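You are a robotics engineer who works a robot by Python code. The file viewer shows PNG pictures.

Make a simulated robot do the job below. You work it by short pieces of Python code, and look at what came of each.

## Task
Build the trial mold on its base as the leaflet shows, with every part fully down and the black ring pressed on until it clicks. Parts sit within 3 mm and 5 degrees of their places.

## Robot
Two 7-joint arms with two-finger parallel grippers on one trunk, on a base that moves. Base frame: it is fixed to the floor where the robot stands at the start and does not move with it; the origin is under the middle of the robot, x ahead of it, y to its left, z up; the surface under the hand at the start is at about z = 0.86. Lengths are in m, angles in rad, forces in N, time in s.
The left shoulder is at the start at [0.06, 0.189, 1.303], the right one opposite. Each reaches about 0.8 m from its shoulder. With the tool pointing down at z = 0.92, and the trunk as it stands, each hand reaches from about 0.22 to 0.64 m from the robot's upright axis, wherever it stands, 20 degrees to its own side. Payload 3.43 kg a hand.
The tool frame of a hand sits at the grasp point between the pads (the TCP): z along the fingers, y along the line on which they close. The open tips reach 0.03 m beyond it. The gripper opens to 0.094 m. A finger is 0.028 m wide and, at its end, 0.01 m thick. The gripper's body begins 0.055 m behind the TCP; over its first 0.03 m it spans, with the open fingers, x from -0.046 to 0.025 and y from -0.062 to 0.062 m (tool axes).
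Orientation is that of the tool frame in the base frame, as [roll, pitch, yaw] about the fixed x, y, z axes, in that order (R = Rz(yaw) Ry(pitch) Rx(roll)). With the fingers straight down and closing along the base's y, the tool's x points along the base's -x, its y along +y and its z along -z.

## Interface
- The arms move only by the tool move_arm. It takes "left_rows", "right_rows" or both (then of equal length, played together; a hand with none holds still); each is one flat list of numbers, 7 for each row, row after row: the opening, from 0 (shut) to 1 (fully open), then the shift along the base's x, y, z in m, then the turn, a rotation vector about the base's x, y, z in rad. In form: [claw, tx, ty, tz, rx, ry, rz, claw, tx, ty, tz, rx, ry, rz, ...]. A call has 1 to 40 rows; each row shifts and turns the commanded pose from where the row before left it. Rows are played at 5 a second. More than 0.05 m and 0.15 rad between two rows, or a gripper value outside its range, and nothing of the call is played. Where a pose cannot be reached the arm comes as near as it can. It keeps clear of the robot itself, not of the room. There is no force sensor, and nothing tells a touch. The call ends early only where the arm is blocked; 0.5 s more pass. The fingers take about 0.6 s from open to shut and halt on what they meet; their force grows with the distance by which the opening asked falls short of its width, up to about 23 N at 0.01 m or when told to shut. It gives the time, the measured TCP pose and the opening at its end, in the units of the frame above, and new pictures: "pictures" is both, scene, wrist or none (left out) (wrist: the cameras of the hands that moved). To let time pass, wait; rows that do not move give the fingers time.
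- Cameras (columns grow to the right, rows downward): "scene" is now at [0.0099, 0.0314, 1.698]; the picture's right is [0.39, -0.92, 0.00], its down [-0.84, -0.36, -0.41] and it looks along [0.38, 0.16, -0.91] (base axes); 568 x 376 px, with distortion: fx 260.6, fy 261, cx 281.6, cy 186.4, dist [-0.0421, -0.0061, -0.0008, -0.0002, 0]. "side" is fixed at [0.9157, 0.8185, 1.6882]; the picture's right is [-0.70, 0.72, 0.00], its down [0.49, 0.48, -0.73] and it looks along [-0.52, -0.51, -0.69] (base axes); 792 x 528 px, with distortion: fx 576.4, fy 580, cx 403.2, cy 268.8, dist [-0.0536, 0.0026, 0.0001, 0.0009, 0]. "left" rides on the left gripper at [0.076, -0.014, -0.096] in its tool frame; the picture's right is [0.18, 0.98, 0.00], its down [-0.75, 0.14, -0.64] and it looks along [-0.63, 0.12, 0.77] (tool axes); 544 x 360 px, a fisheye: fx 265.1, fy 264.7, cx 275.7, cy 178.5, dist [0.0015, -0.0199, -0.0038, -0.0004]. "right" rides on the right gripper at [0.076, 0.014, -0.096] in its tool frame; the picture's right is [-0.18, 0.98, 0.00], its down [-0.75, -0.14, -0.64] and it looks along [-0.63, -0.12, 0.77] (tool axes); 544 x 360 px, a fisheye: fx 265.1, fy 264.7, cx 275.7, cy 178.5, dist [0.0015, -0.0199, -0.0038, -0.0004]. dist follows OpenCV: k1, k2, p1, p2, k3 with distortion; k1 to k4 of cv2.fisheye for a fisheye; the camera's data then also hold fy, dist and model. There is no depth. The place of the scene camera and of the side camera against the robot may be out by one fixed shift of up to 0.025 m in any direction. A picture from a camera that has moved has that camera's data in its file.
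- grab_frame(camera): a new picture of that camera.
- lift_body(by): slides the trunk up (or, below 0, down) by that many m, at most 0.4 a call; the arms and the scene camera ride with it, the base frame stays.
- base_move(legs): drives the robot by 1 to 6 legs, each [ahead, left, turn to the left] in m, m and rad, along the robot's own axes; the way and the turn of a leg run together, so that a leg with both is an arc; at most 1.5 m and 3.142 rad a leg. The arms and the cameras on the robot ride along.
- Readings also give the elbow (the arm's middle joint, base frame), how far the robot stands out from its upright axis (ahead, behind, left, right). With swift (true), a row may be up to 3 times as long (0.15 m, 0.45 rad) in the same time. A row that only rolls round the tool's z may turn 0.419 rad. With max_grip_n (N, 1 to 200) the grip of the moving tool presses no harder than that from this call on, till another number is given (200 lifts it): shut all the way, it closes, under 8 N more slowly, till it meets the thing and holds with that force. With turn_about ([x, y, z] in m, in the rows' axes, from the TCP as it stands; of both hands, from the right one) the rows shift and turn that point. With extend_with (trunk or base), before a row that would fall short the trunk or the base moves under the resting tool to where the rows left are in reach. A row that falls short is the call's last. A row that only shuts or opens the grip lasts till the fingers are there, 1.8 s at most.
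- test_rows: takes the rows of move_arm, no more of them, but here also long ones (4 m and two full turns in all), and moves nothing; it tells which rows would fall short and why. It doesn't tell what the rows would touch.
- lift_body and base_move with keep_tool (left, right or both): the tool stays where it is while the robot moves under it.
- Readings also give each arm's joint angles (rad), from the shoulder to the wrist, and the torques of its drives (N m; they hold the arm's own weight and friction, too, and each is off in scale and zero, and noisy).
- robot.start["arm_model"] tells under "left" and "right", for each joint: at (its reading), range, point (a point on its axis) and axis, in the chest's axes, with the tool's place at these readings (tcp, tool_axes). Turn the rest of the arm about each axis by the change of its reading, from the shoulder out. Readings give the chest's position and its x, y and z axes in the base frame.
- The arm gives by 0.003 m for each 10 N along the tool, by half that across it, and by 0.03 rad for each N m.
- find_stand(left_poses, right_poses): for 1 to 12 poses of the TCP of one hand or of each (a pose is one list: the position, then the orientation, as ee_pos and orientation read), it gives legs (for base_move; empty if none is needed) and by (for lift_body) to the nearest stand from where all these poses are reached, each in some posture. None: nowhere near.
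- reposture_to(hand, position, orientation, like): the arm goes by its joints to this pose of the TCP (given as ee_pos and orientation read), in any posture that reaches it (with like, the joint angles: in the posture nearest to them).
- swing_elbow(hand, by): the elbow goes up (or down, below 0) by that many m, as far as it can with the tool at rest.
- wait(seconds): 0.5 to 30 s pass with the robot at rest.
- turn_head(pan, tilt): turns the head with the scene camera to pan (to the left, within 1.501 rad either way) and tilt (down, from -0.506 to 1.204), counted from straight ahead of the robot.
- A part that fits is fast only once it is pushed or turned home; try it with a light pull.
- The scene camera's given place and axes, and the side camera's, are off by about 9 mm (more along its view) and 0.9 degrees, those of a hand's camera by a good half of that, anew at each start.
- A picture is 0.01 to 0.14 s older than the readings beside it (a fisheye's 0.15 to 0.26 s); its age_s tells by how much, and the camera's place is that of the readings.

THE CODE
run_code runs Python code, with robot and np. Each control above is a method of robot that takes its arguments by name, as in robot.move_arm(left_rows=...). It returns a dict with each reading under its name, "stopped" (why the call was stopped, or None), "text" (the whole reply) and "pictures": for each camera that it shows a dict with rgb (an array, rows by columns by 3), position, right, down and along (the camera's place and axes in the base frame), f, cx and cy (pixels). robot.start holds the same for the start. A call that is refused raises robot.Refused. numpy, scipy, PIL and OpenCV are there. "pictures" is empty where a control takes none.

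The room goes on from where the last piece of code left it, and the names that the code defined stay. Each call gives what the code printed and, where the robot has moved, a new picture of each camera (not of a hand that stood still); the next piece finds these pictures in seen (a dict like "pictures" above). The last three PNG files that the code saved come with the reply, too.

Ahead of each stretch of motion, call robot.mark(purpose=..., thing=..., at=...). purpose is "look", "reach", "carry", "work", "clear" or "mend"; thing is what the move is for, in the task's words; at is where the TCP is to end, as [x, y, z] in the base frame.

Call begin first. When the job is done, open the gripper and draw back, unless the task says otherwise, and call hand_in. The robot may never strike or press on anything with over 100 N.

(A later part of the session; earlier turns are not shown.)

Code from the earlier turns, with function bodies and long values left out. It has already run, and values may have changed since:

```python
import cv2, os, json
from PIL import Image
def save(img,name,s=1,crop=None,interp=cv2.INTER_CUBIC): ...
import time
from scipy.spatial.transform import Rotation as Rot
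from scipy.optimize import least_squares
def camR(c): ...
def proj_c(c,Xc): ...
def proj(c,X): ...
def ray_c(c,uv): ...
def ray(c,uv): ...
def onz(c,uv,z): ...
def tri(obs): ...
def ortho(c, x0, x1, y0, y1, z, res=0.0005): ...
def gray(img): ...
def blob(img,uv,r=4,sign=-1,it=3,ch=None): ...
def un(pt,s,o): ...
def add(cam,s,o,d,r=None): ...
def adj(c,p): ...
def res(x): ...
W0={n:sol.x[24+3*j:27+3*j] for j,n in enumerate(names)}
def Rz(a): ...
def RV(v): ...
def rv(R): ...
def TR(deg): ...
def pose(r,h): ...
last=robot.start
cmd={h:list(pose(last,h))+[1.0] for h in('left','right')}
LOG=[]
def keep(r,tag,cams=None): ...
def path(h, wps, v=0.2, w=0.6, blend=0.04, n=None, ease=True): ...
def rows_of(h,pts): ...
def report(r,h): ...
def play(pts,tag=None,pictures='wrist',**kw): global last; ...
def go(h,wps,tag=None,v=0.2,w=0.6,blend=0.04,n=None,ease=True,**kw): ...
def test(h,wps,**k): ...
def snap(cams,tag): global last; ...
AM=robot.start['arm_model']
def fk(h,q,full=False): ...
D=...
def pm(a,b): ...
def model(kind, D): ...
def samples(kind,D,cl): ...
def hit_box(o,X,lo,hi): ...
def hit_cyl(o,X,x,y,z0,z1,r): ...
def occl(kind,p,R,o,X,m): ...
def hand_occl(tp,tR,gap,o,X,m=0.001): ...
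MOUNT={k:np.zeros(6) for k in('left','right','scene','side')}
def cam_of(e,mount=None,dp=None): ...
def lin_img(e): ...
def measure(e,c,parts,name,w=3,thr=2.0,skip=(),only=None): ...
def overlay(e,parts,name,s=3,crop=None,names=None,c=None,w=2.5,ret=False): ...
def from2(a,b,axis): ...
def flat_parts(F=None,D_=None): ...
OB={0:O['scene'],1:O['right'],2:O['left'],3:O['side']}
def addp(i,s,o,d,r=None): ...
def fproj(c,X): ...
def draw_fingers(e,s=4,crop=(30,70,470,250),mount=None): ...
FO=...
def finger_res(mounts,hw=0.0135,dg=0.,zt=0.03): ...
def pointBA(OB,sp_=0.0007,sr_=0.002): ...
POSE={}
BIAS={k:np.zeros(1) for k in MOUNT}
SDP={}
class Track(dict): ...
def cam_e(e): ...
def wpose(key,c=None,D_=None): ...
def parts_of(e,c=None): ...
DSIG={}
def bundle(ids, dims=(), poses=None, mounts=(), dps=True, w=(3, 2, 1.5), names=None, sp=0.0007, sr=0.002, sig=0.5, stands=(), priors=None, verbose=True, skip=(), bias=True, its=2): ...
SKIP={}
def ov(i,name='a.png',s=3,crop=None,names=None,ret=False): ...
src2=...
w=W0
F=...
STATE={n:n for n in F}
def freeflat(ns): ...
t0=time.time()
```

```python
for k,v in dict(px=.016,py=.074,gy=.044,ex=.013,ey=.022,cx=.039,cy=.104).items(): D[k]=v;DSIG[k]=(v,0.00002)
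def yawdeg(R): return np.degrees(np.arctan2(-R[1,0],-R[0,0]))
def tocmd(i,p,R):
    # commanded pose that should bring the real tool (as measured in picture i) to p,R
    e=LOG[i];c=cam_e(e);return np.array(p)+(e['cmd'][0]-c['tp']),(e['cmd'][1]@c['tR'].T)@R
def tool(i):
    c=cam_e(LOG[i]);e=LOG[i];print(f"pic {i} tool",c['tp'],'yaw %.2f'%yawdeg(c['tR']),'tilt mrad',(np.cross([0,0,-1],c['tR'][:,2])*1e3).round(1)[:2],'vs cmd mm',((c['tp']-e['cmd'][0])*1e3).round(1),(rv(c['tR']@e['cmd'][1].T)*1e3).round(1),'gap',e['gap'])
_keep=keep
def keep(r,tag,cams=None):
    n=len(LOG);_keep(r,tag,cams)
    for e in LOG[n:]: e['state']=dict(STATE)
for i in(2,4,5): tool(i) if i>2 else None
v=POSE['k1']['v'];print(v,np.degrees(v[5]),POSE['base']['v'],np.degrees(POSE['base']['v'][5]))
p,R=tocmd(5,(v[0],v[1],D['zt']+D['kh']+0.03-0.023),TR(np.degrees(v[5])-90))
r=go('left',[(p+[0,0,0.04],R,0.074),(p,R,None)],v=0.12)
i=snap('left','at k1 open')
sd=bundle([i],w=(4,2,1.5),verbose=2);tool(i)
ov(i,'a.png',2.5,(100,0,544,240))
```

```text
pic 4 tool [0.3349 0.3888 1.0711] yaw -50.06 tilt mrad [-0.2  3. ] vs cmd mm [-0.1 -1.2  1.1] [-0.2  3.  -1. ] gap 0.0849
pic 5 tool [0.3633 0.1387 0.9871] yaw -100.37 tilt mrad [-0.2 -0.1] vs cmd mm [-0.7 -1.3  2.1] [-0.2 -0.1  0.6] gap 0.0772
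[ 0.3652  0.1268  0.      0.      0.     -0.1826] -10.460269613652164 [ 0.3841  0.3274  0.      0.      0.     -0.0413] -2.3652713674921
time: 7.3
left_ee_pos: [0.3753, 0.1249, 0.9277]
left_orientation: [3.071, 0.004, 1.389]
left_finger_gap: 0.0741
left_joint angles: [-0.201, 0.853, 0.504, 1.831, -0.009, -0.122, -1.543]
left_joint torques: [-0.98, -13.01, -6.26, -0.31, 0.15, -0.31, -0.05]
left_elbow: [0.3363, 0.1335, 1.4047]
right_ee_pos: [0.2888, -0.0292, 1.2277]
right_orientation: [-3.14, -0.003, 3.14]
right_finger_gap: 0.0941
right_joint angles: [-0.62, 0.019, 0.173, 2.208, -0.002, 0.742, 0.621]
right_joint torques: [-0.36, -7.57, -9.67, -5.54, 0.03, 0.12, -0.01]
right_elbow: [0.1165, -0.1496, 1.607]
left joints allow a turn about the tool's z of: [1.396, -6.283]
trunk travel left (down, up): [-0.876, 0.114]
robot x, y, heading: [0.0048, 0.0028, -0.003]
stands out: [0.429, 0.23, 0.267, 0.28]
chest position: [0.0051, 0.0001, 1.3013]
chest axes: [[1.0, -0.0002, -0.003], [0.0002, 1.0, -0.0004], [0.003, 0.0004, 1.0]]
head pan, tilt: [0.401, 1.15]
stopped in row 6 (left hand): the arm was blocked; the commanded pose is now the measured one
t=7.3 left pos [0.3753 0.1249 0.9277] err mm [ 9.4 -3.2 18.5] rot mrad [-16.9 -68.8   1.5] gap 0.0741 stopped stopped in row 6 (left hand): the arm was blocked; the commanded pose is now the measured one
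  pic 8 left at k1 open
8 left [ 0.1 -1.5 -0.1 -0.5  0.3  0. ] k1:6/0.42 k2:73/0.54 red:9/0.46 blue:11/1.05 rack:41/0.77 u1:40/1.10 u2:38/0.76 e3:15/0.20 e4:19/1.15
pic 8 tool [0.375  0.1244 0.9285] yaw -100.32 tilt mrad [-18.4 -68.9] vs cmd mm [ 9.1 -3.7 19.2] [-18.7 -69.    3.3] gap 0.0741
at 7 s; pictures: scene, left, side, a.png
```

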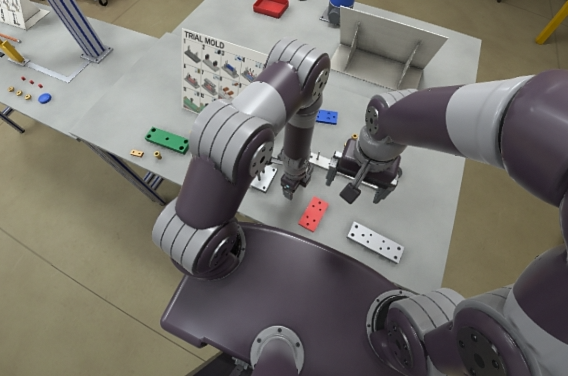

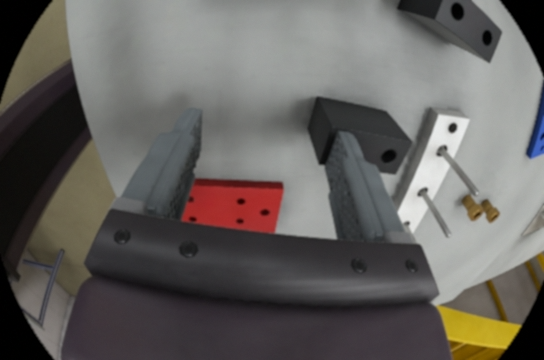

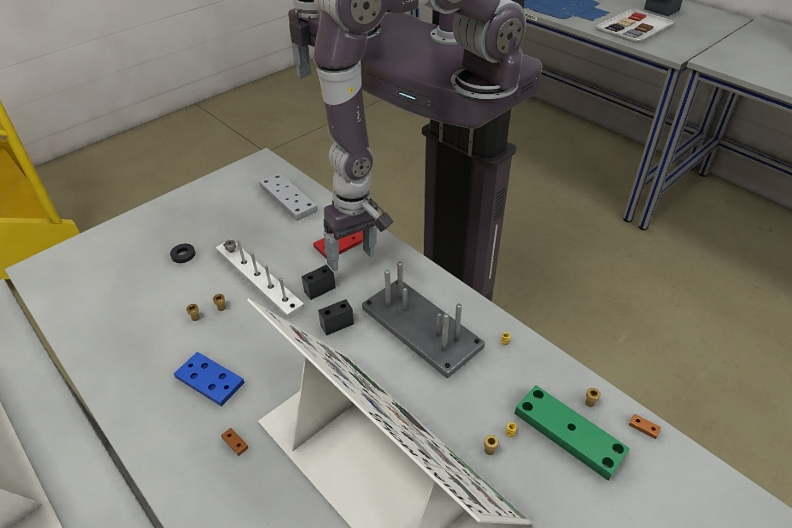

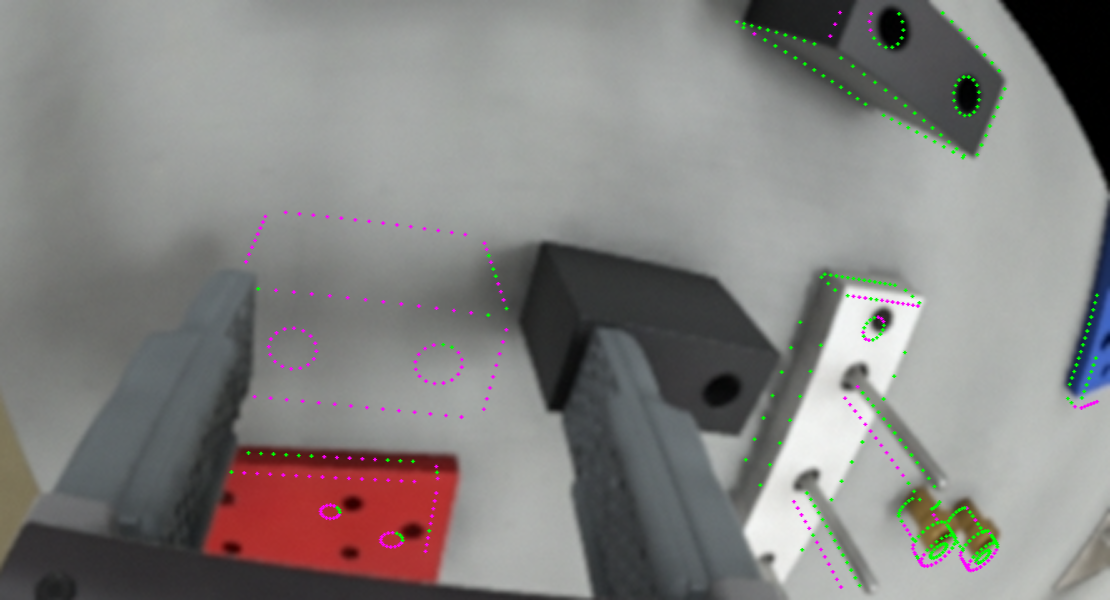

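```python
print(seen['left']['position'],LOG[8]['position'],seen['left']['along'],LOG[8]['along'])
ids=snap(['left','right','side','scene'],'after block')
for i in ids: print(LOG[i]['cam'],LOG[i]['position'],LOG[i]['along'])
save(LOG[ids[2]]['rgb'],'a.png',7,(285,200,420,340))
save(LOG[ids[1]]['rgb'],'b.png',4,(250,0,544,200))
save(np.clip(255*(LOG[ids[0]]['rgb']/255.)**0.6,0,255).astype(np.uint8),'c.png',5,(280,60,480,220))
print(p,R,LOG[5]['cmd'],cmd['left'])
```

```text
[0.3683 0.2054 1.0232] [0.3683 0.2054 1.0232] [ 0.0556 -0.6546 -0.7539] [ 0.0556 -0.6546 -0.7539]
  pic 9 left after block
  pic 10 right after block
  pic 11 side after block
  pic 12 scene after block
left [0.3683 0.2054 1.0232] [ 0.0556 -0.6546 -0.7539]
right [ 0.2121 -0.0134  1.3245] [ 0.6289 -0.1197 -0.7682]
side [0.9157 0.8185 1.6882] [-0.5195 -0.5066 -0.6881]
scene [0.0142 0.03   1.6969] [ 0.3733  0.1591 -0.914 ]
[0.3659 0.1281 0.9092] [[ 0.1821  0.9833 -0.0001]
 [ 0.9833 -0.1821  0.0002]
 [ 0.0002 -0.0001 -1.    ]] [array([0.364, 0.14 , 0.985]), array([[ 0.1805,  0.9836,  0.    ],
       [ 0.9836, -0.1805,  0.    ],
       [ 0.    ,  0.    , -1.    ]]), array(0.8085)] [array([0.3659, 0.1281, 0.9092]), array([[ 0.1821,  0.9833, -0.0001],
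       [ 0.9833, -0.1821,  0.0002],
       [ 0.0002, -0.0001, -1.    ]]), np.float64(0.7872340425531914)]
at 7 s; pictures: a.png, b.png, c.png
```

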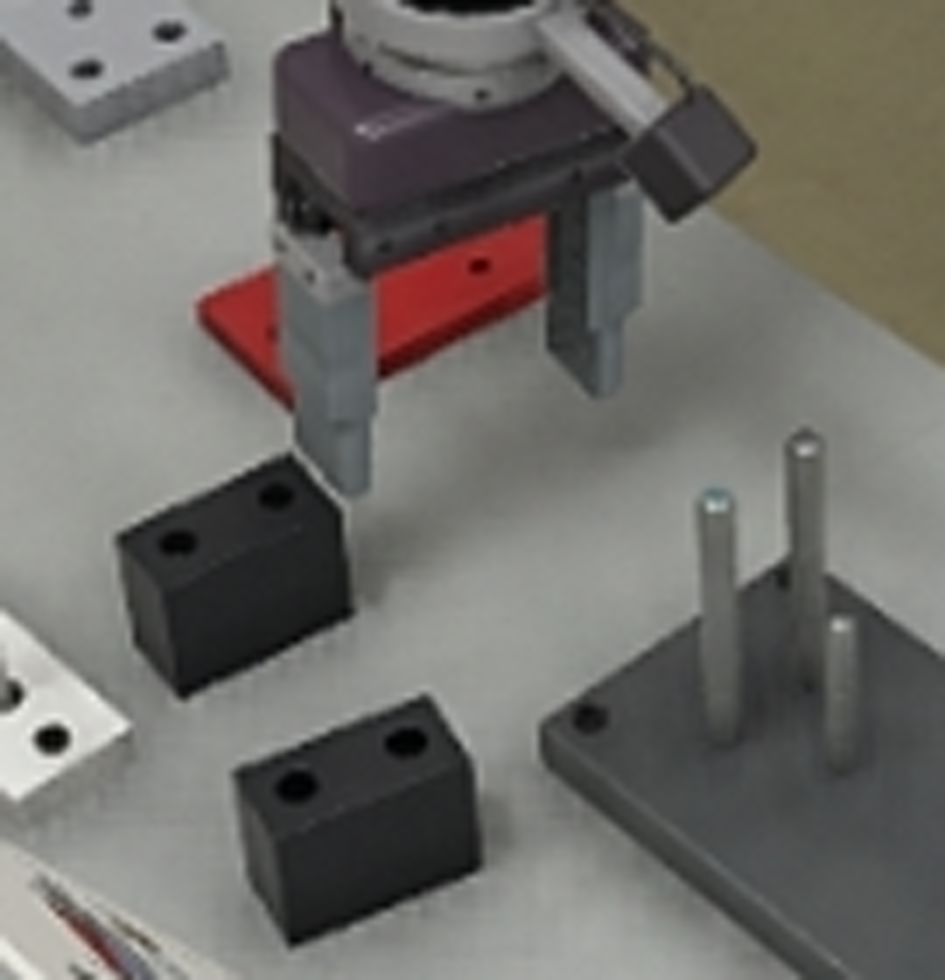

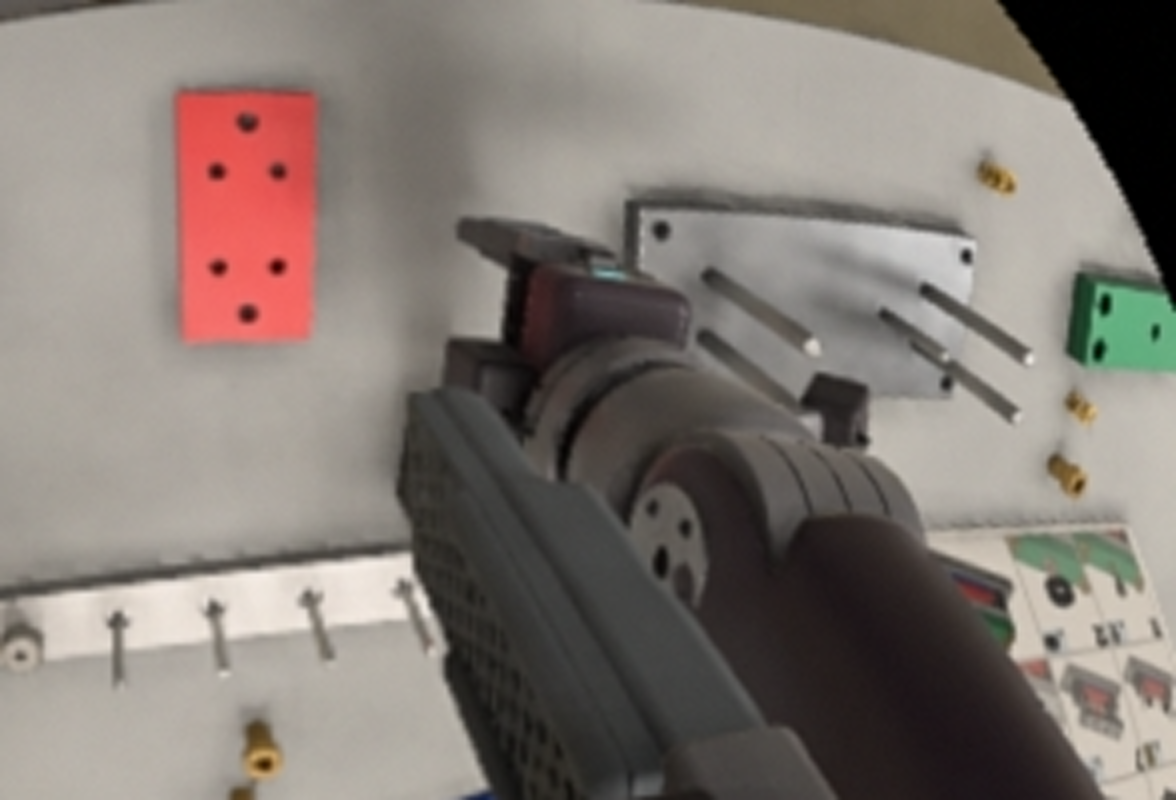

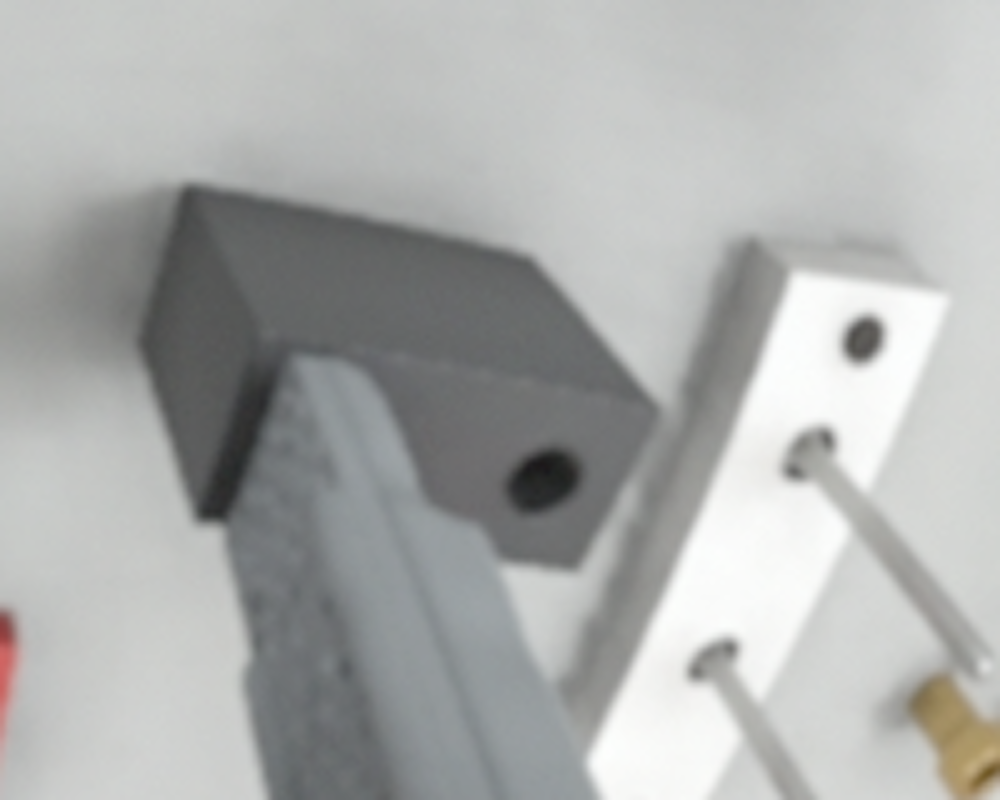

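```python
save_cmd=cmd['left'];cmd['left']=[np.copy(a) for a in LOG[5]['cmd']]
print(np.array(rows_of('left',path('left',[(p+[0,0,0.04],R,0.074),(p,R,None)],v=0.12))).reshape(-1,7))
cmd['left']=save_cmd
print('right fk',fk('right',LOG[6]['q'])[0],fk('right',LOG[10]['q'])[0])
for i in(2,4,5,8): print(LOG[i]['q'],fk('left',LOG[i]['q'])[0])
POSE['k1b']=dict(kind='block',mode='flat',v=np.array([0,0,0,0,0,-0.2]))
sdc=cam_e(LOG[11]);a=onz(sdc,[blob(LOG[11]['rgb'],un((275,497),7,(285,200)),3),blob(LOG[11]['rgb'],un((176,542),7,(285,200)),3)],D['zt']+D['kh']);print(a)
f=from2(a[0],a[1],'x');POSE['k1b']['v'][[0,1,5]]=f
STATE['k1']='k1b'
for i in range(8,13): LOG[i]['state']=dict(STATE)
LOG[9]['dp']=np.zeros(6)
sd=bundle([9,11],poses={'k1b':[0,1,5]},w=(6,4,2,1.5),verbose=2,sp=0.002,sr=0.004);tool(9);print(POSE['k1b']['v'])
r=robot.test_rows(left_rows=[0.8,0,0,0.03,0,0.069,0]);print(r)
ov(9,'a.png',2.5,(100,0,544,240))
```

```text
[[ 0.8049  0.0003 -0.002  -0.0061  0.      0.     -0.0003]
 [ 0.7976  0.0007 -0.0041 -0.0123  0.0001  0.     -0.0006]
 [ 0.7872  0.0007 -0.0045 -0.0187  0.0001  0.     -0.0008]
 [ 0.7872  0.0002 -0.0013 -0.0192  0.      0.      0.    ]
 [ 0.7872  0.      0.     -0.013   0.      0.      0.    ]
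 [ 0.7872  0.      0.     -0.0065  0.      0.      0.    ]]
right fk [ 0.2831 -0.0305 -0.0737] [ 0.2838 -0.0304 -0.0725]
[ 1.037  0.29   0.246  1.906  0.     0.698 -1.037] [ 0.2412  0.495  -0.1176]
[ 0.625  0.456  0.419  1.92  -0.009  0.347 -1.491] [ 0.3335  0.386  -0.2289]
[-0.169  0.618  0.569  1.878 -0.024  0.077 -1.562] [ 0.3625  0.1363 -0.3146]
[-0.201  0.853  0.504  1.831 -0.009 -0.122 -1.543] [ 0.3726  0.1237 -0.3713]
[[0.4368 0.1129 0.9044]
 [0.4681 0.1073 0.9044]]
9 left [-0.7 -2.   1.  -7.6 -2.4  4.7] k1:38/0.92 k2:80/0.55 red:35/1.09 blue:24/1.54 rack:31/0.88 u1:49/0.55 u2:48/1.04 e3:14/0.24 e4:21/1.43
11 side [-0.  0.  0. -0.  0. -0.] base:387/0.22 k1:124/0.27 k2:127/0.09 red:196/0.29 blue:219/0.07 gray:283/0.07 green:203/0.13 o1:108/0.10 o2:111/0.08 rack:123/0.23 ring:60/0.08 u1:76/0.13 u2:77/0.17 u3:74/0.32 u4:76/0.19 s1:59/0.22 s2:60/0.37 e1:35/0.13 e2:35/0.22 e3:35/0.24 e4:35/0.27 spr:46/0.21
pic 9 tool [0.3743 0.1239 0.9295] yaw -100.05 tilt mrad [-25.1 -71.6] vs cmd mm [ 8.4 -4.2 20.3] [-25.6 -71.7   8.2] gap 0.0741
[ 0.4524  0.1097  0.      0.      0.     -0.2024]
{'stopped': None, 'text': 'every row is in reach', 'every row is in reach': '', 'pictures': {}}
at 7 s; pictures: scene, side, a.png
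```

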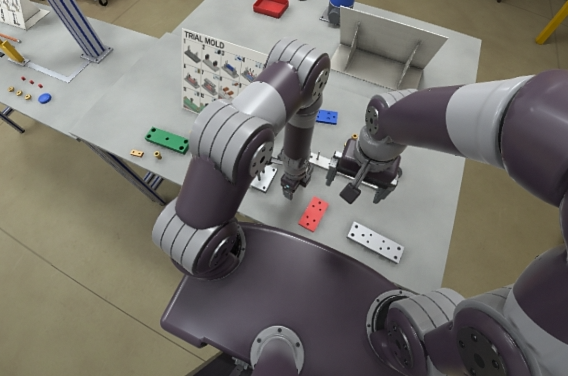

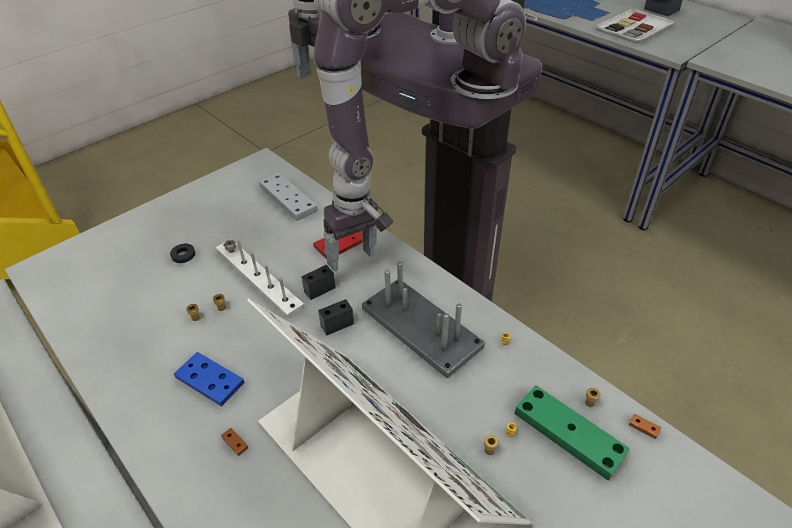

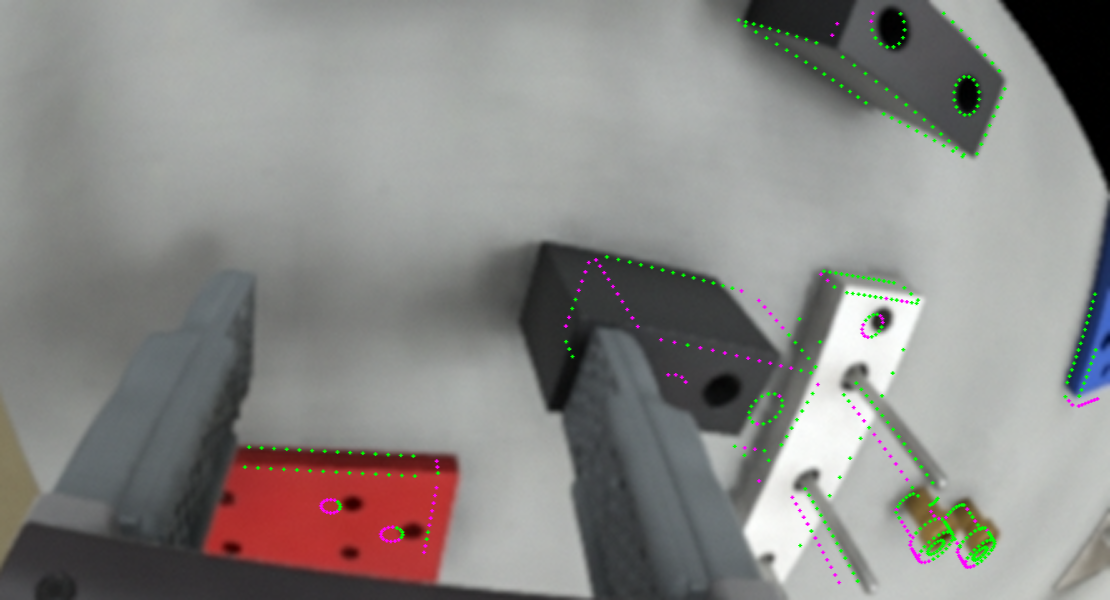

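```python
def wp(key,loc):
    k,p,R=wpose(key);return p+R@np.array(loc,float)
def pnp(i,pairs,sp=0.05,sr=0.3):
    e=LOG[i];X=np.array([a for a,b in pairs]);U=np.array([b for a,b in pairs])
    def f(x):
        e['dp']=x;return np.r_[((fproj(cam_e(e),X)-U)/0.5).ravel(),x[:3]/sp,x[3:]/sr]
    s=least_squares(f,np.zeros(6),loss='soft_l1',x_scale=0.01);e['dp']=s.x;print('pnp',(s.x*1e3).round(1),np.abs(s.fun[:-6]*.5).max().round(1))
U=lambda u,v:np.array(un((u,v),2.5,(100,0)))
Bl=lambda u,v,r:blob(LOG[9]['rgb'],U(u,v),r)
h=D['Rh']
pairs=[(wp('red',(0,-.044,h)),Bl(413,531,6)),(wp('red',(.013,-.022,h)),Bl(352,504,6)),(wp('red',(-.013,-.022,h)),Bl(350,552,6)),(wp('red',(-.013,.022,h)),Bl(232,548,6)),
 (wp('k2',(-.016,0,D['kh'])),Bl(893,28,10)),(wp('k2',(.016,0,D['kh'])),Bl(967,96,9)),(wp('rack',(0,D['Tcy'],D['Th'])),Bl(881,320,6)),(wp('e4',(0,0,D['eh']-.001)),U(941,481)),(wp('e3',(0,0,D['eh']-.001)),U(870,587))]
print([a for a,b in pairs[:4]])
pnp(9,pairs);tool(9)
c=cam_e(LOG[9]);print(onz(c,[Bl(722,389,9),U(779,355),U(740,434),U(562,412)],D['zt']+D['kh']),onz(c,[U(543,242),U(521,320),U(716,278)],D['zt']))
print(LOG[9]['age_s'],LOG[11]['age_s'],LOG[8]['age_s'])
for sg in(-1,1): print(c['tp']+c['tR']@[0,sg*0.037,0.03])
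# natural min-norm continuation
def jac(h,q):
    p,R,pts,axs=fk(h,q,True);return np.r_[np.cross(axs,p-pts).T,axs.T]
q=LOG[5]['q'].copy()
for k in range(8):
    J=jac('left',q);q=q+np.linalg.pinv(J,1e-3)@np.array([0.0002,-0.0015,-0.0095,0,0,0]);print(q)
```

```text
[array([0.3671, 0.0273, 0.8695]), array([0.347 , 0.043 , 0.8695]), array([0.3436, 0.0172, 0.8695]), array([0.3   , 0.0229, 0.8695])]
pnp [ -8.9  -2.4   4.    8.7 -19.9   1.7] 2.3
pic 9 tool [0.3661 0.1235 0.9326] yaw -100.22 tilt mrad [ -9.1 -89. ] vs cmd mm [ 0.2 -4.5 23.3] [ -9.4 -89.2   4.4] gap 0.0741
[[0.4471 0.1097 0.9044]
 [0.4621 0.1205 0.9044]
 [0.458  0.0941 0.9044]
 [0.4036 0.1048 0.9044]] [[0.4066 0.1312 0.8597]
 [0.402  0.1058 0.8597]
 [0.4643 0.1205 0.8597]]
0.238 0.106 0.238
[0.3325 0.1298 0.8994]
[0.405  0.1167 0.906 ]
[-0.1737  0.647   0.5771  1.8571 -0.029   0.0609 -1.5522]
[-0.1785  0.676   0.5851  1.835  -0.0361  0.0459 -1.5404]
[-0.1832  0.7044  0.5939  1.8113 -0.0468  0.0324 -1.525 ]
[-0.1879  0.7307  0.6065  1.7838 -0.0632  0.021  -1.5038]
[-0.1926  0.7503  0.6308  1.7473 -0.0853  0.0137 -1.4771]
[-0.1973  0.7626  0.668   1.7005 -0.1026  0.0109 -1.455 ]
[-0.202   0.7749  0.7057  1.6517 -0.1135  0.0098 -1.4395]
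[-0.2066  0.7895  0.7399  1.6036 -0.1208  0.0092 -1.4275]
at 7 s; pictures: none, as the robot has not moved
```

```python
def sim_ik(h,q,pts,chest=(np.array([0.001,0.002,1.3032]),np.eye(3)),W=None,qref=None,k0=0.0,sub=2):
    out=[];q=np.array(q,float);cp,cR=chest;Wi=np.diag(np.ones(7) if W is None else 1/np.array(W))
    for p,R,g in pts:
        pt=cR.T@(p-cp);Rt=cR.T@R
        for it in range(6):
            a,b=fk(h,q);er=np.r_[pt-a,rv(Rt@b.T)];J=jac(h,q);Jp=Wi@J.T@np.linalg.inv(J@Wi@J.T+1e-6*np.eye(6))
            q=q+Jp@er
            if qref is not None and it<1: q=q+k0*(np.eye(7)-Jp@J)@(qref-q)
        out.append(q.copy())
    return np.array(out)
save_cmd=cmd['left']
cmd['left']=list(pose(robot.start,'left'))+[1.]
p1=path('left',[((0.335,0.39,1.07),TR(-50),0.085)]);cmd['left']=list(p1[-1])
p2=path('left',[((0.36,0.24,1.04),TR(-85),0.08),((0.364,0.14,0.985),TR(-100.4),0.076)],blend=0.06)
cmd['left']=save_cmd
Q=sim_ik('left',LOG[2]['q'],p1+p2);print(Q[len(p1)-1],LOG[4]['q']);print(Q[-1],LOG[5]['q'])
rng=np.array(AM['left']['range']);mid=rng.mean(1)
for qref,k0 in((mid,0.02),(mid,0.1),(LOG[2]['q'],0.1)):
    Q=sim_ik('left',LOG[2]['q'],p1+p2,qref=qref,k0=k0);print(k0,Q[len(p1)-1],Q[-1])
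# null space at working poses
def planar(r,z,q6):
    def f(x):
        p,R=fk('left',[0,x[0],x[1],np.pi-x[0]-x[1]-q6,0,q6,0]);return [p[0]-0.0594-r,p[2]-z]
    s=least_squares(f,[0.5,0.9]);q=[s.x[0],s.x[1],np.pi-s.x.sum()-q6];pts=fk('left',[0,*q,0,q6,0],True)[2]
    return np.round(q,2),round(pts[3][2],3),round(s.cost,6)
for r_,z in((0.33,-0.37),(0.33,-0.27),(0.40,-0.39),(0.33,-0.23)):
    print(r_,z,[(q6,)+planar(r_,z,q6) for q6 in(0,0.2,0.4,0.6)])
```

```text
[ 0.6311  0.4758  0.4121  1.9154  0.002   0.3397 -1.5056] [ 0.625  0.456  0.419  1.92  -0.009  0.347 -1.491]
[-0.1613  0.6422  0.5492  1.8847  0.0191  0.066  -1.61  ] [-0.169  0.618  0.569  1.878 -0.024  0.077 -1.562]
0.02 [ 0.6311  0.4735  0.4161  1.9128  0.002   0.3404 -1.5056] [-0.1613  0.6402  0.5526  1.8825  0.0188  0.0668 -1.6098]
0.1 [ 0.6311  0.4693  0.4237  1.908   0.002   0.3419 -1.5056] [-0.1613  0.6392  0.5544  1.8813  0.0187  0.0672 -1.6097]
0.1 [ 0.6311  0.4744  0.4145  1.9138  0.002   0.3401 -1.5056] [-0.1613  0.6329  0.5653  1.8742  0.018   0.0698 -1.609 ]
0.33 -0.37 [(0, array([1.  , 0.23, 1.91]), np.float64(0.105), np.float64(0.0)), (0.2, array([0.57, 1.05, 1.33]), np.float64(0.093), np.float64(0.0)), (0.4, array([0.33, 1.54, 0.87]), np.float64(0.071), np.float64(0.0)), (0.6, array([0.23, 1.93, 0.38]), np.float64(0.039), np.float64(0.0))]
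0.33 -0.27 [(0, array([ 0.96, -0.21,  2.39]), np.float64(0.184), np.float64(0.000725)), (0.2, array([0.62, 0.33, 1.99]), np.float64(0.193), np.float64(0.0)), (0.4, array([0.2 , 1.07, 1.47]), np.float64(0.171), np.float64(0.0)), (0.6, array([-0.08,  1.56,  1.06]), np.float64(0.139), np.float64(0.0))]
0.4 -0.39 [(0, array([ 1.34, -0.21,  2.01]), np.float64(0.073), np.float64(0.001443)), (0.2, array([ 1.27, -0.08,  1.75]), np.float64(0.073), np.float64(0.0)), (0.4, array([0.79, 0.96, 0.99]), np.float64(0.051), np.float64(0.0)), (0.6, array([0.66, 1.42, 0.46]), np.float64(0.019), np.float64(0.0))]
0.33 -0.23 [(0, array([ 0.88, -0.21,  2.48]), np.float64(0.206), np.float64(0.00194)), (0.2, array([ 0.81, -0.21,  2.35]), np.float64(0.223), np.float64(0.000105)), (0.4, array([0.26, 0.75, 1.74]), np.float64(0.211), np.float64(0.0)), (0.6, array([-0.08,  1.32,  1.31]), np.float64(0.179), np.float64(0.0))]
at 7 s; pictures: none, as the robot has not moved
```

```python
def resync(r,h):
    cmd[h]=list(pose(r,h))+[cmd[h][2]]
def chest(r=None):
    r=r or last;return np.array(r['chest position']),np.array(r['chest axes']).T
def predict(h,pts,show=True):
    cp,cR=chest();yaw=np.arctan2(cR[1,0],cR[0,0])
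    Q=sim_ik(h,last[h+'_joint angles'],pts,(cp,Rz(yaw)));rg=np.array(AM[h]['range'])
    m=np.minimum(Q-rg[:,0],rg[:,1]-Q).min(0);a,b=fk(h,Q[-1]);er=np.linalg.norm(Rz(yaw)@a+cp-pts[-1][0])
    if show: print(h,'end q',Q[-1].round(2),'J6 min %.2f'%Q[:,5].min(),'J3 min %.2f'%Q[:,2].min(),'limit margin',m.round(2),'err %.4f'%er)
    return Q,m,er
for q6 in(0.5,0.6,0.7): print(q6,planar(0.40,-0.198,q6))
qt=np.r_[-0.185,planar(0.40,-0.198,0.65)[0],0,0.65,-1.56]
q0=np.array(last['left_joint angles'])
for t in np.linspace(0,1,7): print(fk('left',q0+(qt-q0)*t)[0]+[0,0,1.303+0.06])
robot.mark(purpose='mend',thing='first black spacer block',at=[0.452,0.125,0.985])
last=robot.lift_body(by=0.06);print(last['text'])
```

```text
0.5 (array([ 0.81, -0.21,  2.04]), np.float64(0.222), np.float64(4e-05))
0.6 (array([0.46, 0.46, 1.62]), np.float64(0.211), np.float64(0.0))
0.7 (array([0.26, 0.86, 1.32]), np.float64(0.191), np.float64(0.0))
[0.3726 0.1237 0.9917]
[0.3919 0.1209 1.0144]
[0.4093 0.1185 1.04  ]
[0.4244 0.1166 1.0682]
[0.4369 0.1151 1.0987]
[0.4465 0.1142 1.1314]
[0.4529 0.1139 1.1659]
time: 8.6
left_ee_pos: [0.373, 0.1249, 0.99]
left_orientation: [3.085, 0.004, 1.389]
left_finger_gap: 0.0741
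left_joint angles: [-0.201, 0.864, 0.489, 1.831, -0.01, -0.103, -1.541]
left_joint torques: [-1.44, -13.48, -6.24, -0.33, 0.24, -0.1, -0.06]
left_elbow: [0.3371, 0.1337, 1.4686]
right_ee_pos: [0.2861, -0.0284, 1.287]
right_orientation: [-3.14, -0.003, 3.14]
right_finger_gap: 0.0941
right_joint angles: [-0.621, 0.023, 0.176, 2.21, -0.002, 0.735, 0.621]
right_joint torques: [-0.87, -7.32, -9.64, -4.77, -0.07, 0.07, 0.03]
right_elbow: [0.1173, -0.1525, 1.6727]
trunk travel left (down, up): [-0.936, 0.054]
robot x, y, heading: [0.0047, 0.0028, -0.003]
stands out: [0.428, 0.23, 0.267, 0.28]
chest position: [0.0018, 0.0007, 1.362]
chest axes: [[1.0, 0.0, -0.0019], [0.0, 1.0, -0.0003], [0.0019, 0.0003, 1.0]]
head pan, tilt: [0.401, 1.15]
at 9 s; pictures: scene, right, left, side
```

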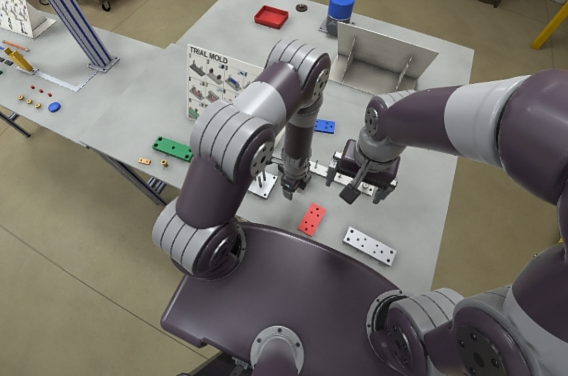

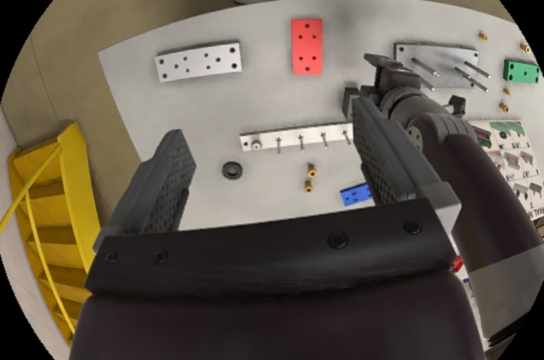

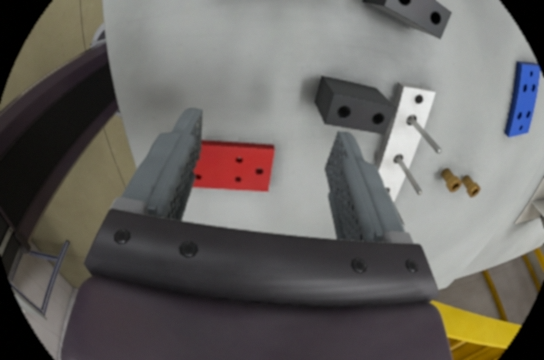

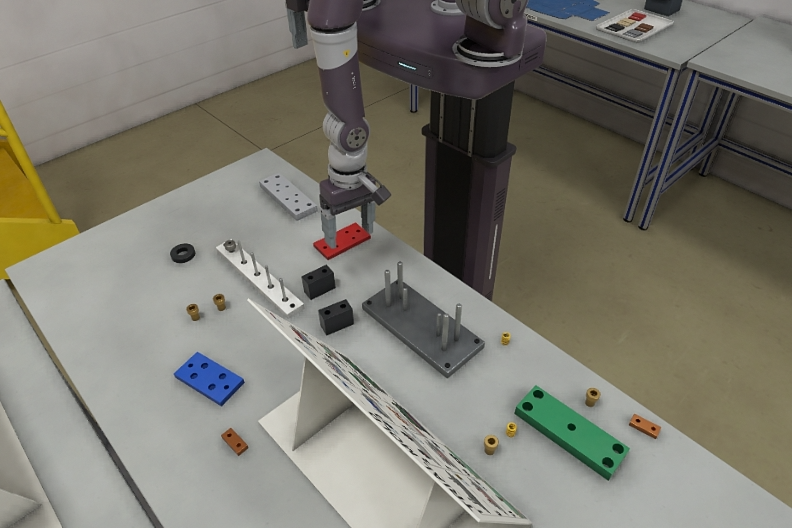

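```python
def rpy(R): return [float(a) for a in Rot.from_matrix(R).as_euler('xyz')]
Rt=TR(np.degrees(POSE['k1b']['v'][5])-90);pt=np.array([0.452,0.115,1.17])
qt=np.r_[-0.185,planar(0.40,1.17-1.362,0.66)[0],0,0.66,-1.56]
last=robot.reposture_to(hand='left',position=list(map(float,pt)),orientation=rpy(Rt),like=list(map(float,qt)))
print(last['left_joint angles'],last['left_ee_pos'],last['left_orientation'],last['stopped'],last['time'])
if last['left_joint angles'][5]>0.4 and not last['stopped']:
    last=robot.lift_body(by=-0.18);print(last['stopped'])
    cmd['left']=[pt-[0,0,0.18],Rt,cmd['left'][2]];resync(last,'right')
    def still(t=0.5):
        global last
        last=robot.wait(seconds=t)
    still();report(last,'left');print(last['left_joint angles'],last['chest position'])
    ids=snap(['left','right'],'hover k1b')
    sd=bundle(ids,poses={'k1b':[0,1,5]},w=(4,2,1.5),verbose=2);tool(ids[0]);print(POSE['k1b']['v'])
    ov(ids[0],'a.png',2.5,(100,0,544,240))
```

```text
[-0.19, 0.351, 0.635, 1.511, -0.003, 0.641, -1.58] [0.4528, 0.1137, 1.1703] [3.138, -0.001, 1.368] None 10.1
None
t=13.2 left pos [0.4523 0.114  0.9904] err mm [ 0.3 -1.   0.4] rot mrad [ 2.1  0.2 -0.4] gap 0.0741 stopped None
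[-0.19, 0.351, 0.649, 1.494, -0.002, 0.646, -1.581] [0.0016, -0.0008, 1.1855]
  pic 13 left hover k1b
  pic 14 right hover k1b
13 left [ 0.5 -0.9  0.8 -0.1 -0.8 -2.4] k1:102/0.19 k2:14/0.31 red:82/0.15 blue:183/0.17 rack:72/0.20 u1:76/0.19 u2:78/0.21 e4:35/0.21
14 right [-0.9 -1.6  1.3  2.1 -0.2  0. ] base:336/0.18 k2:27/0.14 red:219/0.16 gray:268/0.12 rack:92/0.27 u3:8/0.44 e1:16/0.17 e2:14/0.16 e3:14/0.22 e4:5/0.09 spr:40/0.31
pic 13 tool [0.4513 0.1135 0.9914] yaw -101.67 tilt mrad [-1.1 -0.3] vs cmd mm [-0.7 -1.5  1.4] [-1.1 -0.3 -1.3] gap 0.0741
[ 0.4524  0.1104  0.      0.      0.     -0.1721]
at 13 s; pictures: scene, right, left, side, a.png
```

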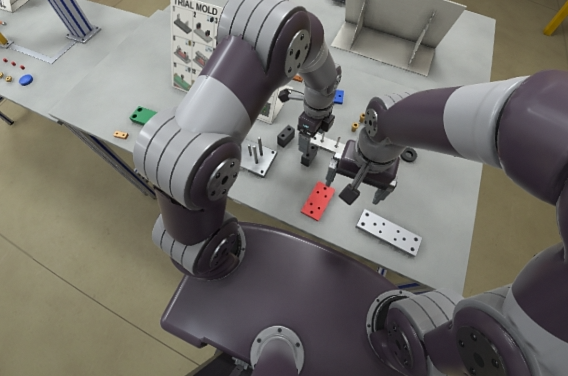

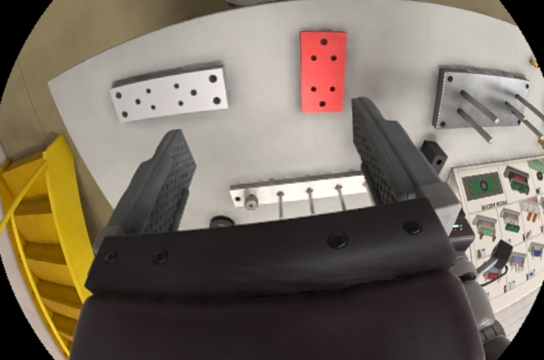

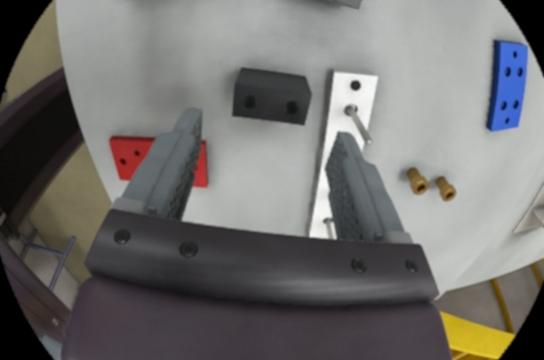

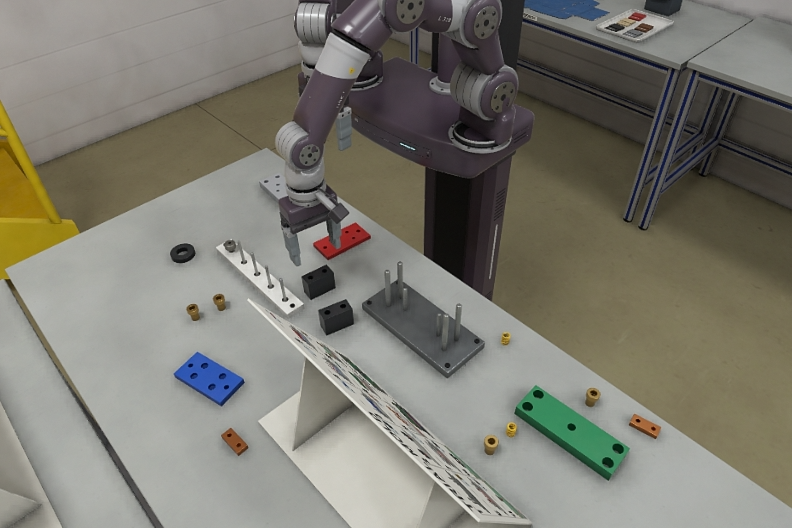

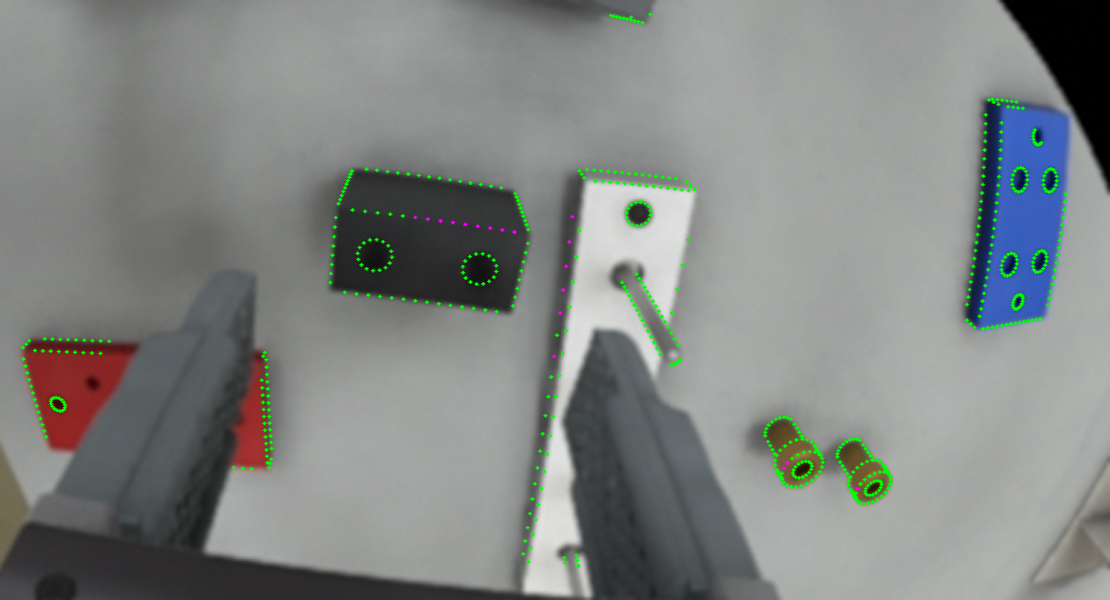

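```python
_play=play
def play(pts,tag=None,pictures='wrist',check=True,**kw):
    for h,v in pts.items():
        Q,m,er=predict(h,v,show=False)
        if check and(Q[:,5].min()<0.2 or er>0.002 or m.min()<0.02):
            predict(h,v);raise RuntimeError('path near a singular pose or a limit')
    r=_play(pts,tag,pictures,**kw)
    for h in pts:
        print('   q',r[h+'_joint angles'],'tau',r[h+'_joint torques'])
        if r['stopped']: resync(r,h)
    if r['stopped']: raise RuntimeError('stopped')
    return r
def look(h,tag,extra=()):
    still();return snap([h,*extra],tag)
robot.mark(purpose='reach',thing='first black spacer block',at=[0.452,0.110,0.912])
v=POSE['k1b']['v']
p,R=tocmd(13,(v[0],v[1],D['zt']+D['kh']+0.03-0.023),TR(np.degrees(v[5])-90))
r=go('left',[(p+[0,0,0.032],R,None)],v=0.1)
i=look('left','above k1b')
sd=bundle([i],w=(4,2,1.5),verbose=2);tool(i)
c=cam_e(LOG[i]);off=c['tR'].T@(wp('k1b',(0,0,D['kh']))-c['tp']);print('block top in tool',off)
if abs(off[1])<0.003 and abs(off[0])<0.003:
    r=go('left',[(p,R,None)],v=0.08)
    i=look('left','at k1b open');sd=bundle([i],w=(4,2,1.5),verbose=2);tool(i)
    ov(i,'a.png',2.5,(100,0,544,240))
```

```text
t=15.2 left pos [0.4531 0.1129 0.9428] err mm [0.  1.  0.8] rot mrad [ 2.9 -0.6 -4.1] gap 0.0741 stopped None
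   q [-0.194, 0.459, 0.689, 1.443, -0.01, 0.548, -1.541] tau [-1.05, -12.68, -9.41, -3.14, 0.2, 0.04, -0.06]
  pic 15 left above k1b
15 left [-0.8  0.  -0.8  0.1 -1.  -3.1] k1:105/0.26 k2:17/0.41 red:59/0.12 blue:121/0.16 rack:66/0.39 u1:72/0.21 u2:77/0.18 e4:6/0.33
pic 15 tool [0.4535 0.1117 0.9435] yaw -100.05 tilt mrad [ 4.4 -0. ] vs cmd mm [ 0.4 -0.1  1.5] [ 3.3 -0.3 -4.6] gap 0.0741
block top in tool [-0.0017 -0.0008  0.0391]
t=16.9 left pos [0.454  0.1119 0.9101] err mm [0.9 0.  0.1] rot mrad [ 3.1  0.6 -2.1] gap 0.0741 stopped None
   q [-0.197, 0.538, 0.714, 1.405, -0.01, 0.485, -1.538] tau [-1.61, -14.15, -9.09, -2.69, 0.11, -0.05, -0.02]
  pic 16 left at k1b open
16 left [-0.7 -1.2  0.2  0.8  0.2 -2.3] k1:106/0.24 k2:20/0.36 red:22/0.19 blue:40/0.27 rack:53/0.32 u1:22/0.26 u2:45/0.17
pic 16 tool [0.4526 0.1112 0.9109] yaw -100.04 tilt mrad [3.8 0.6] vs cmd mm [-0.5 -0.7  0.9] [ 2.7  0.3 -4.4] gap 0.0741
at 17 s; pictures: scene, left, side, a.png
```

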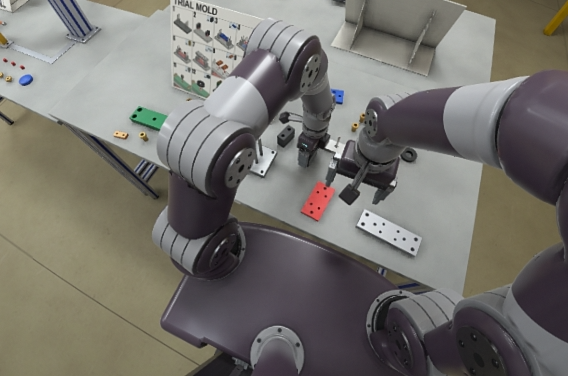

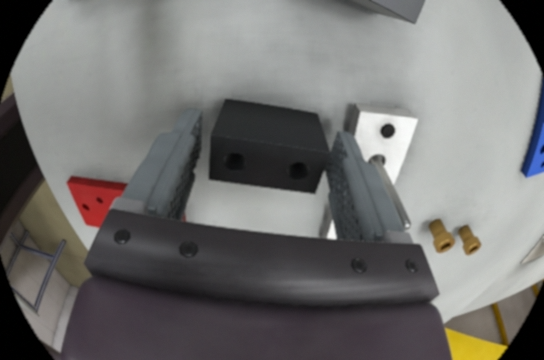

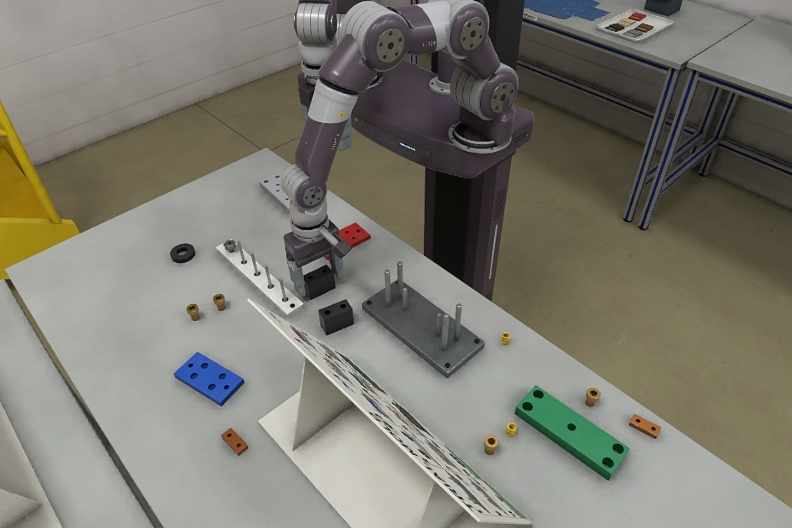

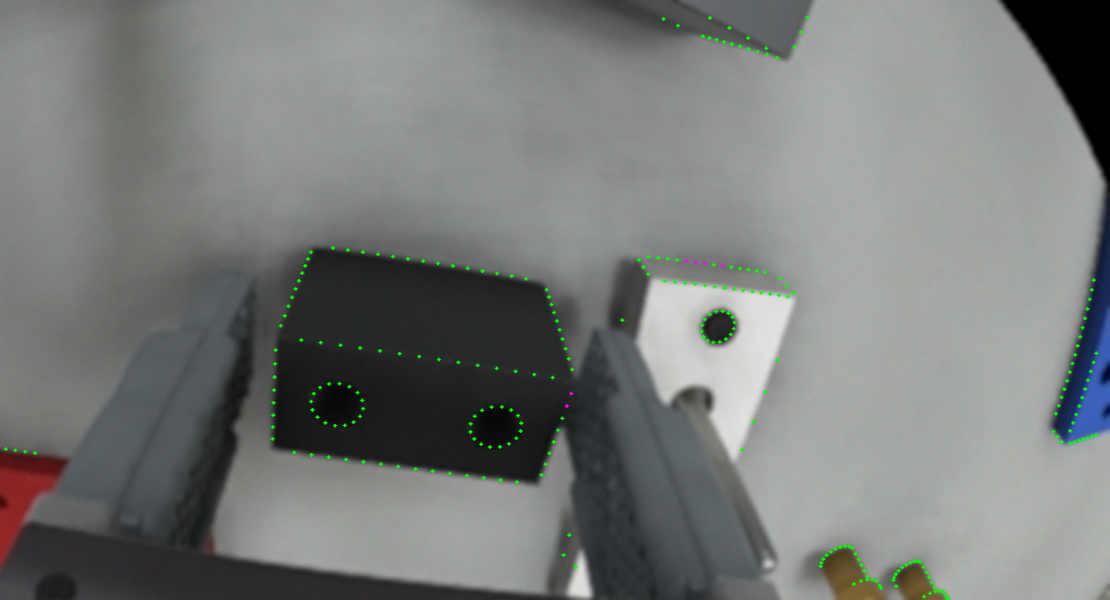

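```python
def grip(h,gap,n=1,**kw):
    p,R,g=cmd[h];return play({h:[(p,R,min(1,gap/0.094))]*n},check=False,**kw)
def hold(name,i,key=None,center=True):
    c=cam_e(LOG[i]);k,p,R=wpose(STATE[name],c);key=key or name+'_h'
    v=np.r_[c['tR'].T@(p-c['tp']),0,0,0];Q=c['tR'].T@R
    if center: v[1]=0
    POSE[key]=dict(kind=k,mode='held',v=v,Q=Q);STATE[name]=key;print(key,v[:3]);return key
def place_pose(key,loc,yaw=0):
    # tool pose that puts the held part at loc (mold axes) with the given yaw to the mold
    _,pb,Rb=wpose('base');q=POSE[key];Rp=Rb@Rz(yaw);tR=Rp@(RV(q['v'][3:])@q['Q']).T
    return pb+Rb@np.array(loc,float)-tR@q['v'][:3],tR
def rel(i,key):
    c=cam_e(LOG[i]);_,pb,Rb=wpose('base');k,p,R=wpose(key,c);return Rb.T@(p-pb),Rb.T@R
r=grip('left',0)
hold('k1',16)
robot.mark(purpose='carry',thing='first black spacer block',at=[0.381,0.2535,0.93])
p,R=place_pose('k1_h',(0,-D['py'],0.088+0.032));p,R=tocmd(16,p,R);print(p,yawdeg(R))
p0=cmd['left'][0]
r=go('left',[(p0+[0,0,0.125],None,None),(p,R,None)],v=0.18,blend=0.05)
i=look('left','k1 over pillars')
sd=bundle([i],poses={'k1_h':range(6)},w=(4,2,1.5),verbose=2,priors={'k1_h':(POSE['k1_h']['v'].copy(),[.001,.001,.001,.01,.01,.01])});tool(i)
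print(POSE['k1_h']['v'],rel(i,'k1_h')[0],rv(rel(i,'k1_h')[1]))
ov(i,'a.png',4,(140,0,420,220))
save(np.clip(255*(LOG[i]['rgb']/255.)**0.8,0,255).astype(np.uint8),'b.png',8,(200,20,340,140))
```

```text
t=18.4 left pos [0.4542 0.1114 0.9105] err mm [ 1.1 -0.5  0.5] rot mrad [ 2.9 -0.6 -2.1] gap 0.0577 stopped None
   q [-0.197, 0.536, 0.714, 1.405, -0.01, 0.485, -1.536] tau [-1.58, -13.78, -9.23, -2.94, 0.2, -0.01, -0.05]
k1_h [-0.001   0.      0.0512]
[0.3817 0.255  1.0488] -92.288068339687
t=21.0 left pos [0.3833 0.2562 1.0493] err mm [1.6 1.2 0.5] rot mrad [-1.1 -2.4 -2.9] gap 0.0577 stopped None
   q [0.204, 0.03, 0.656, 1.784, 0.002, 0.672, -1.817] tau [-1.59, -9.1, -9.3, -4.29, 0.12, 0.0, 0.01]
  pic 17 left k1 over pillars
17 left [ 0.8 -1.1  1.4 -1.1 -0.7 -2.3] base:152/0.25 k1:81/0.30 k2:111/0.15 red:82/0.17 blue:218/0.13 o1:59/0.49
pic 17 tool [0.3823 0.2553 1.0499] yaw -92.42 tilt mrad [-2.5 -0.8] vs cmd mm [0.7 0.4 1.1] [-3.5 -1.6 -2.4] gap 0.0577
[-0.001  -0.0001  0.0514 -0.0002 -0.0024  0.0023] [ 0.0011 -0.0733  0.12  ] [-0.0085 -0.0023 -0.0003]
at 21 s; pictures: scene, left, side, a.png, b.png
```

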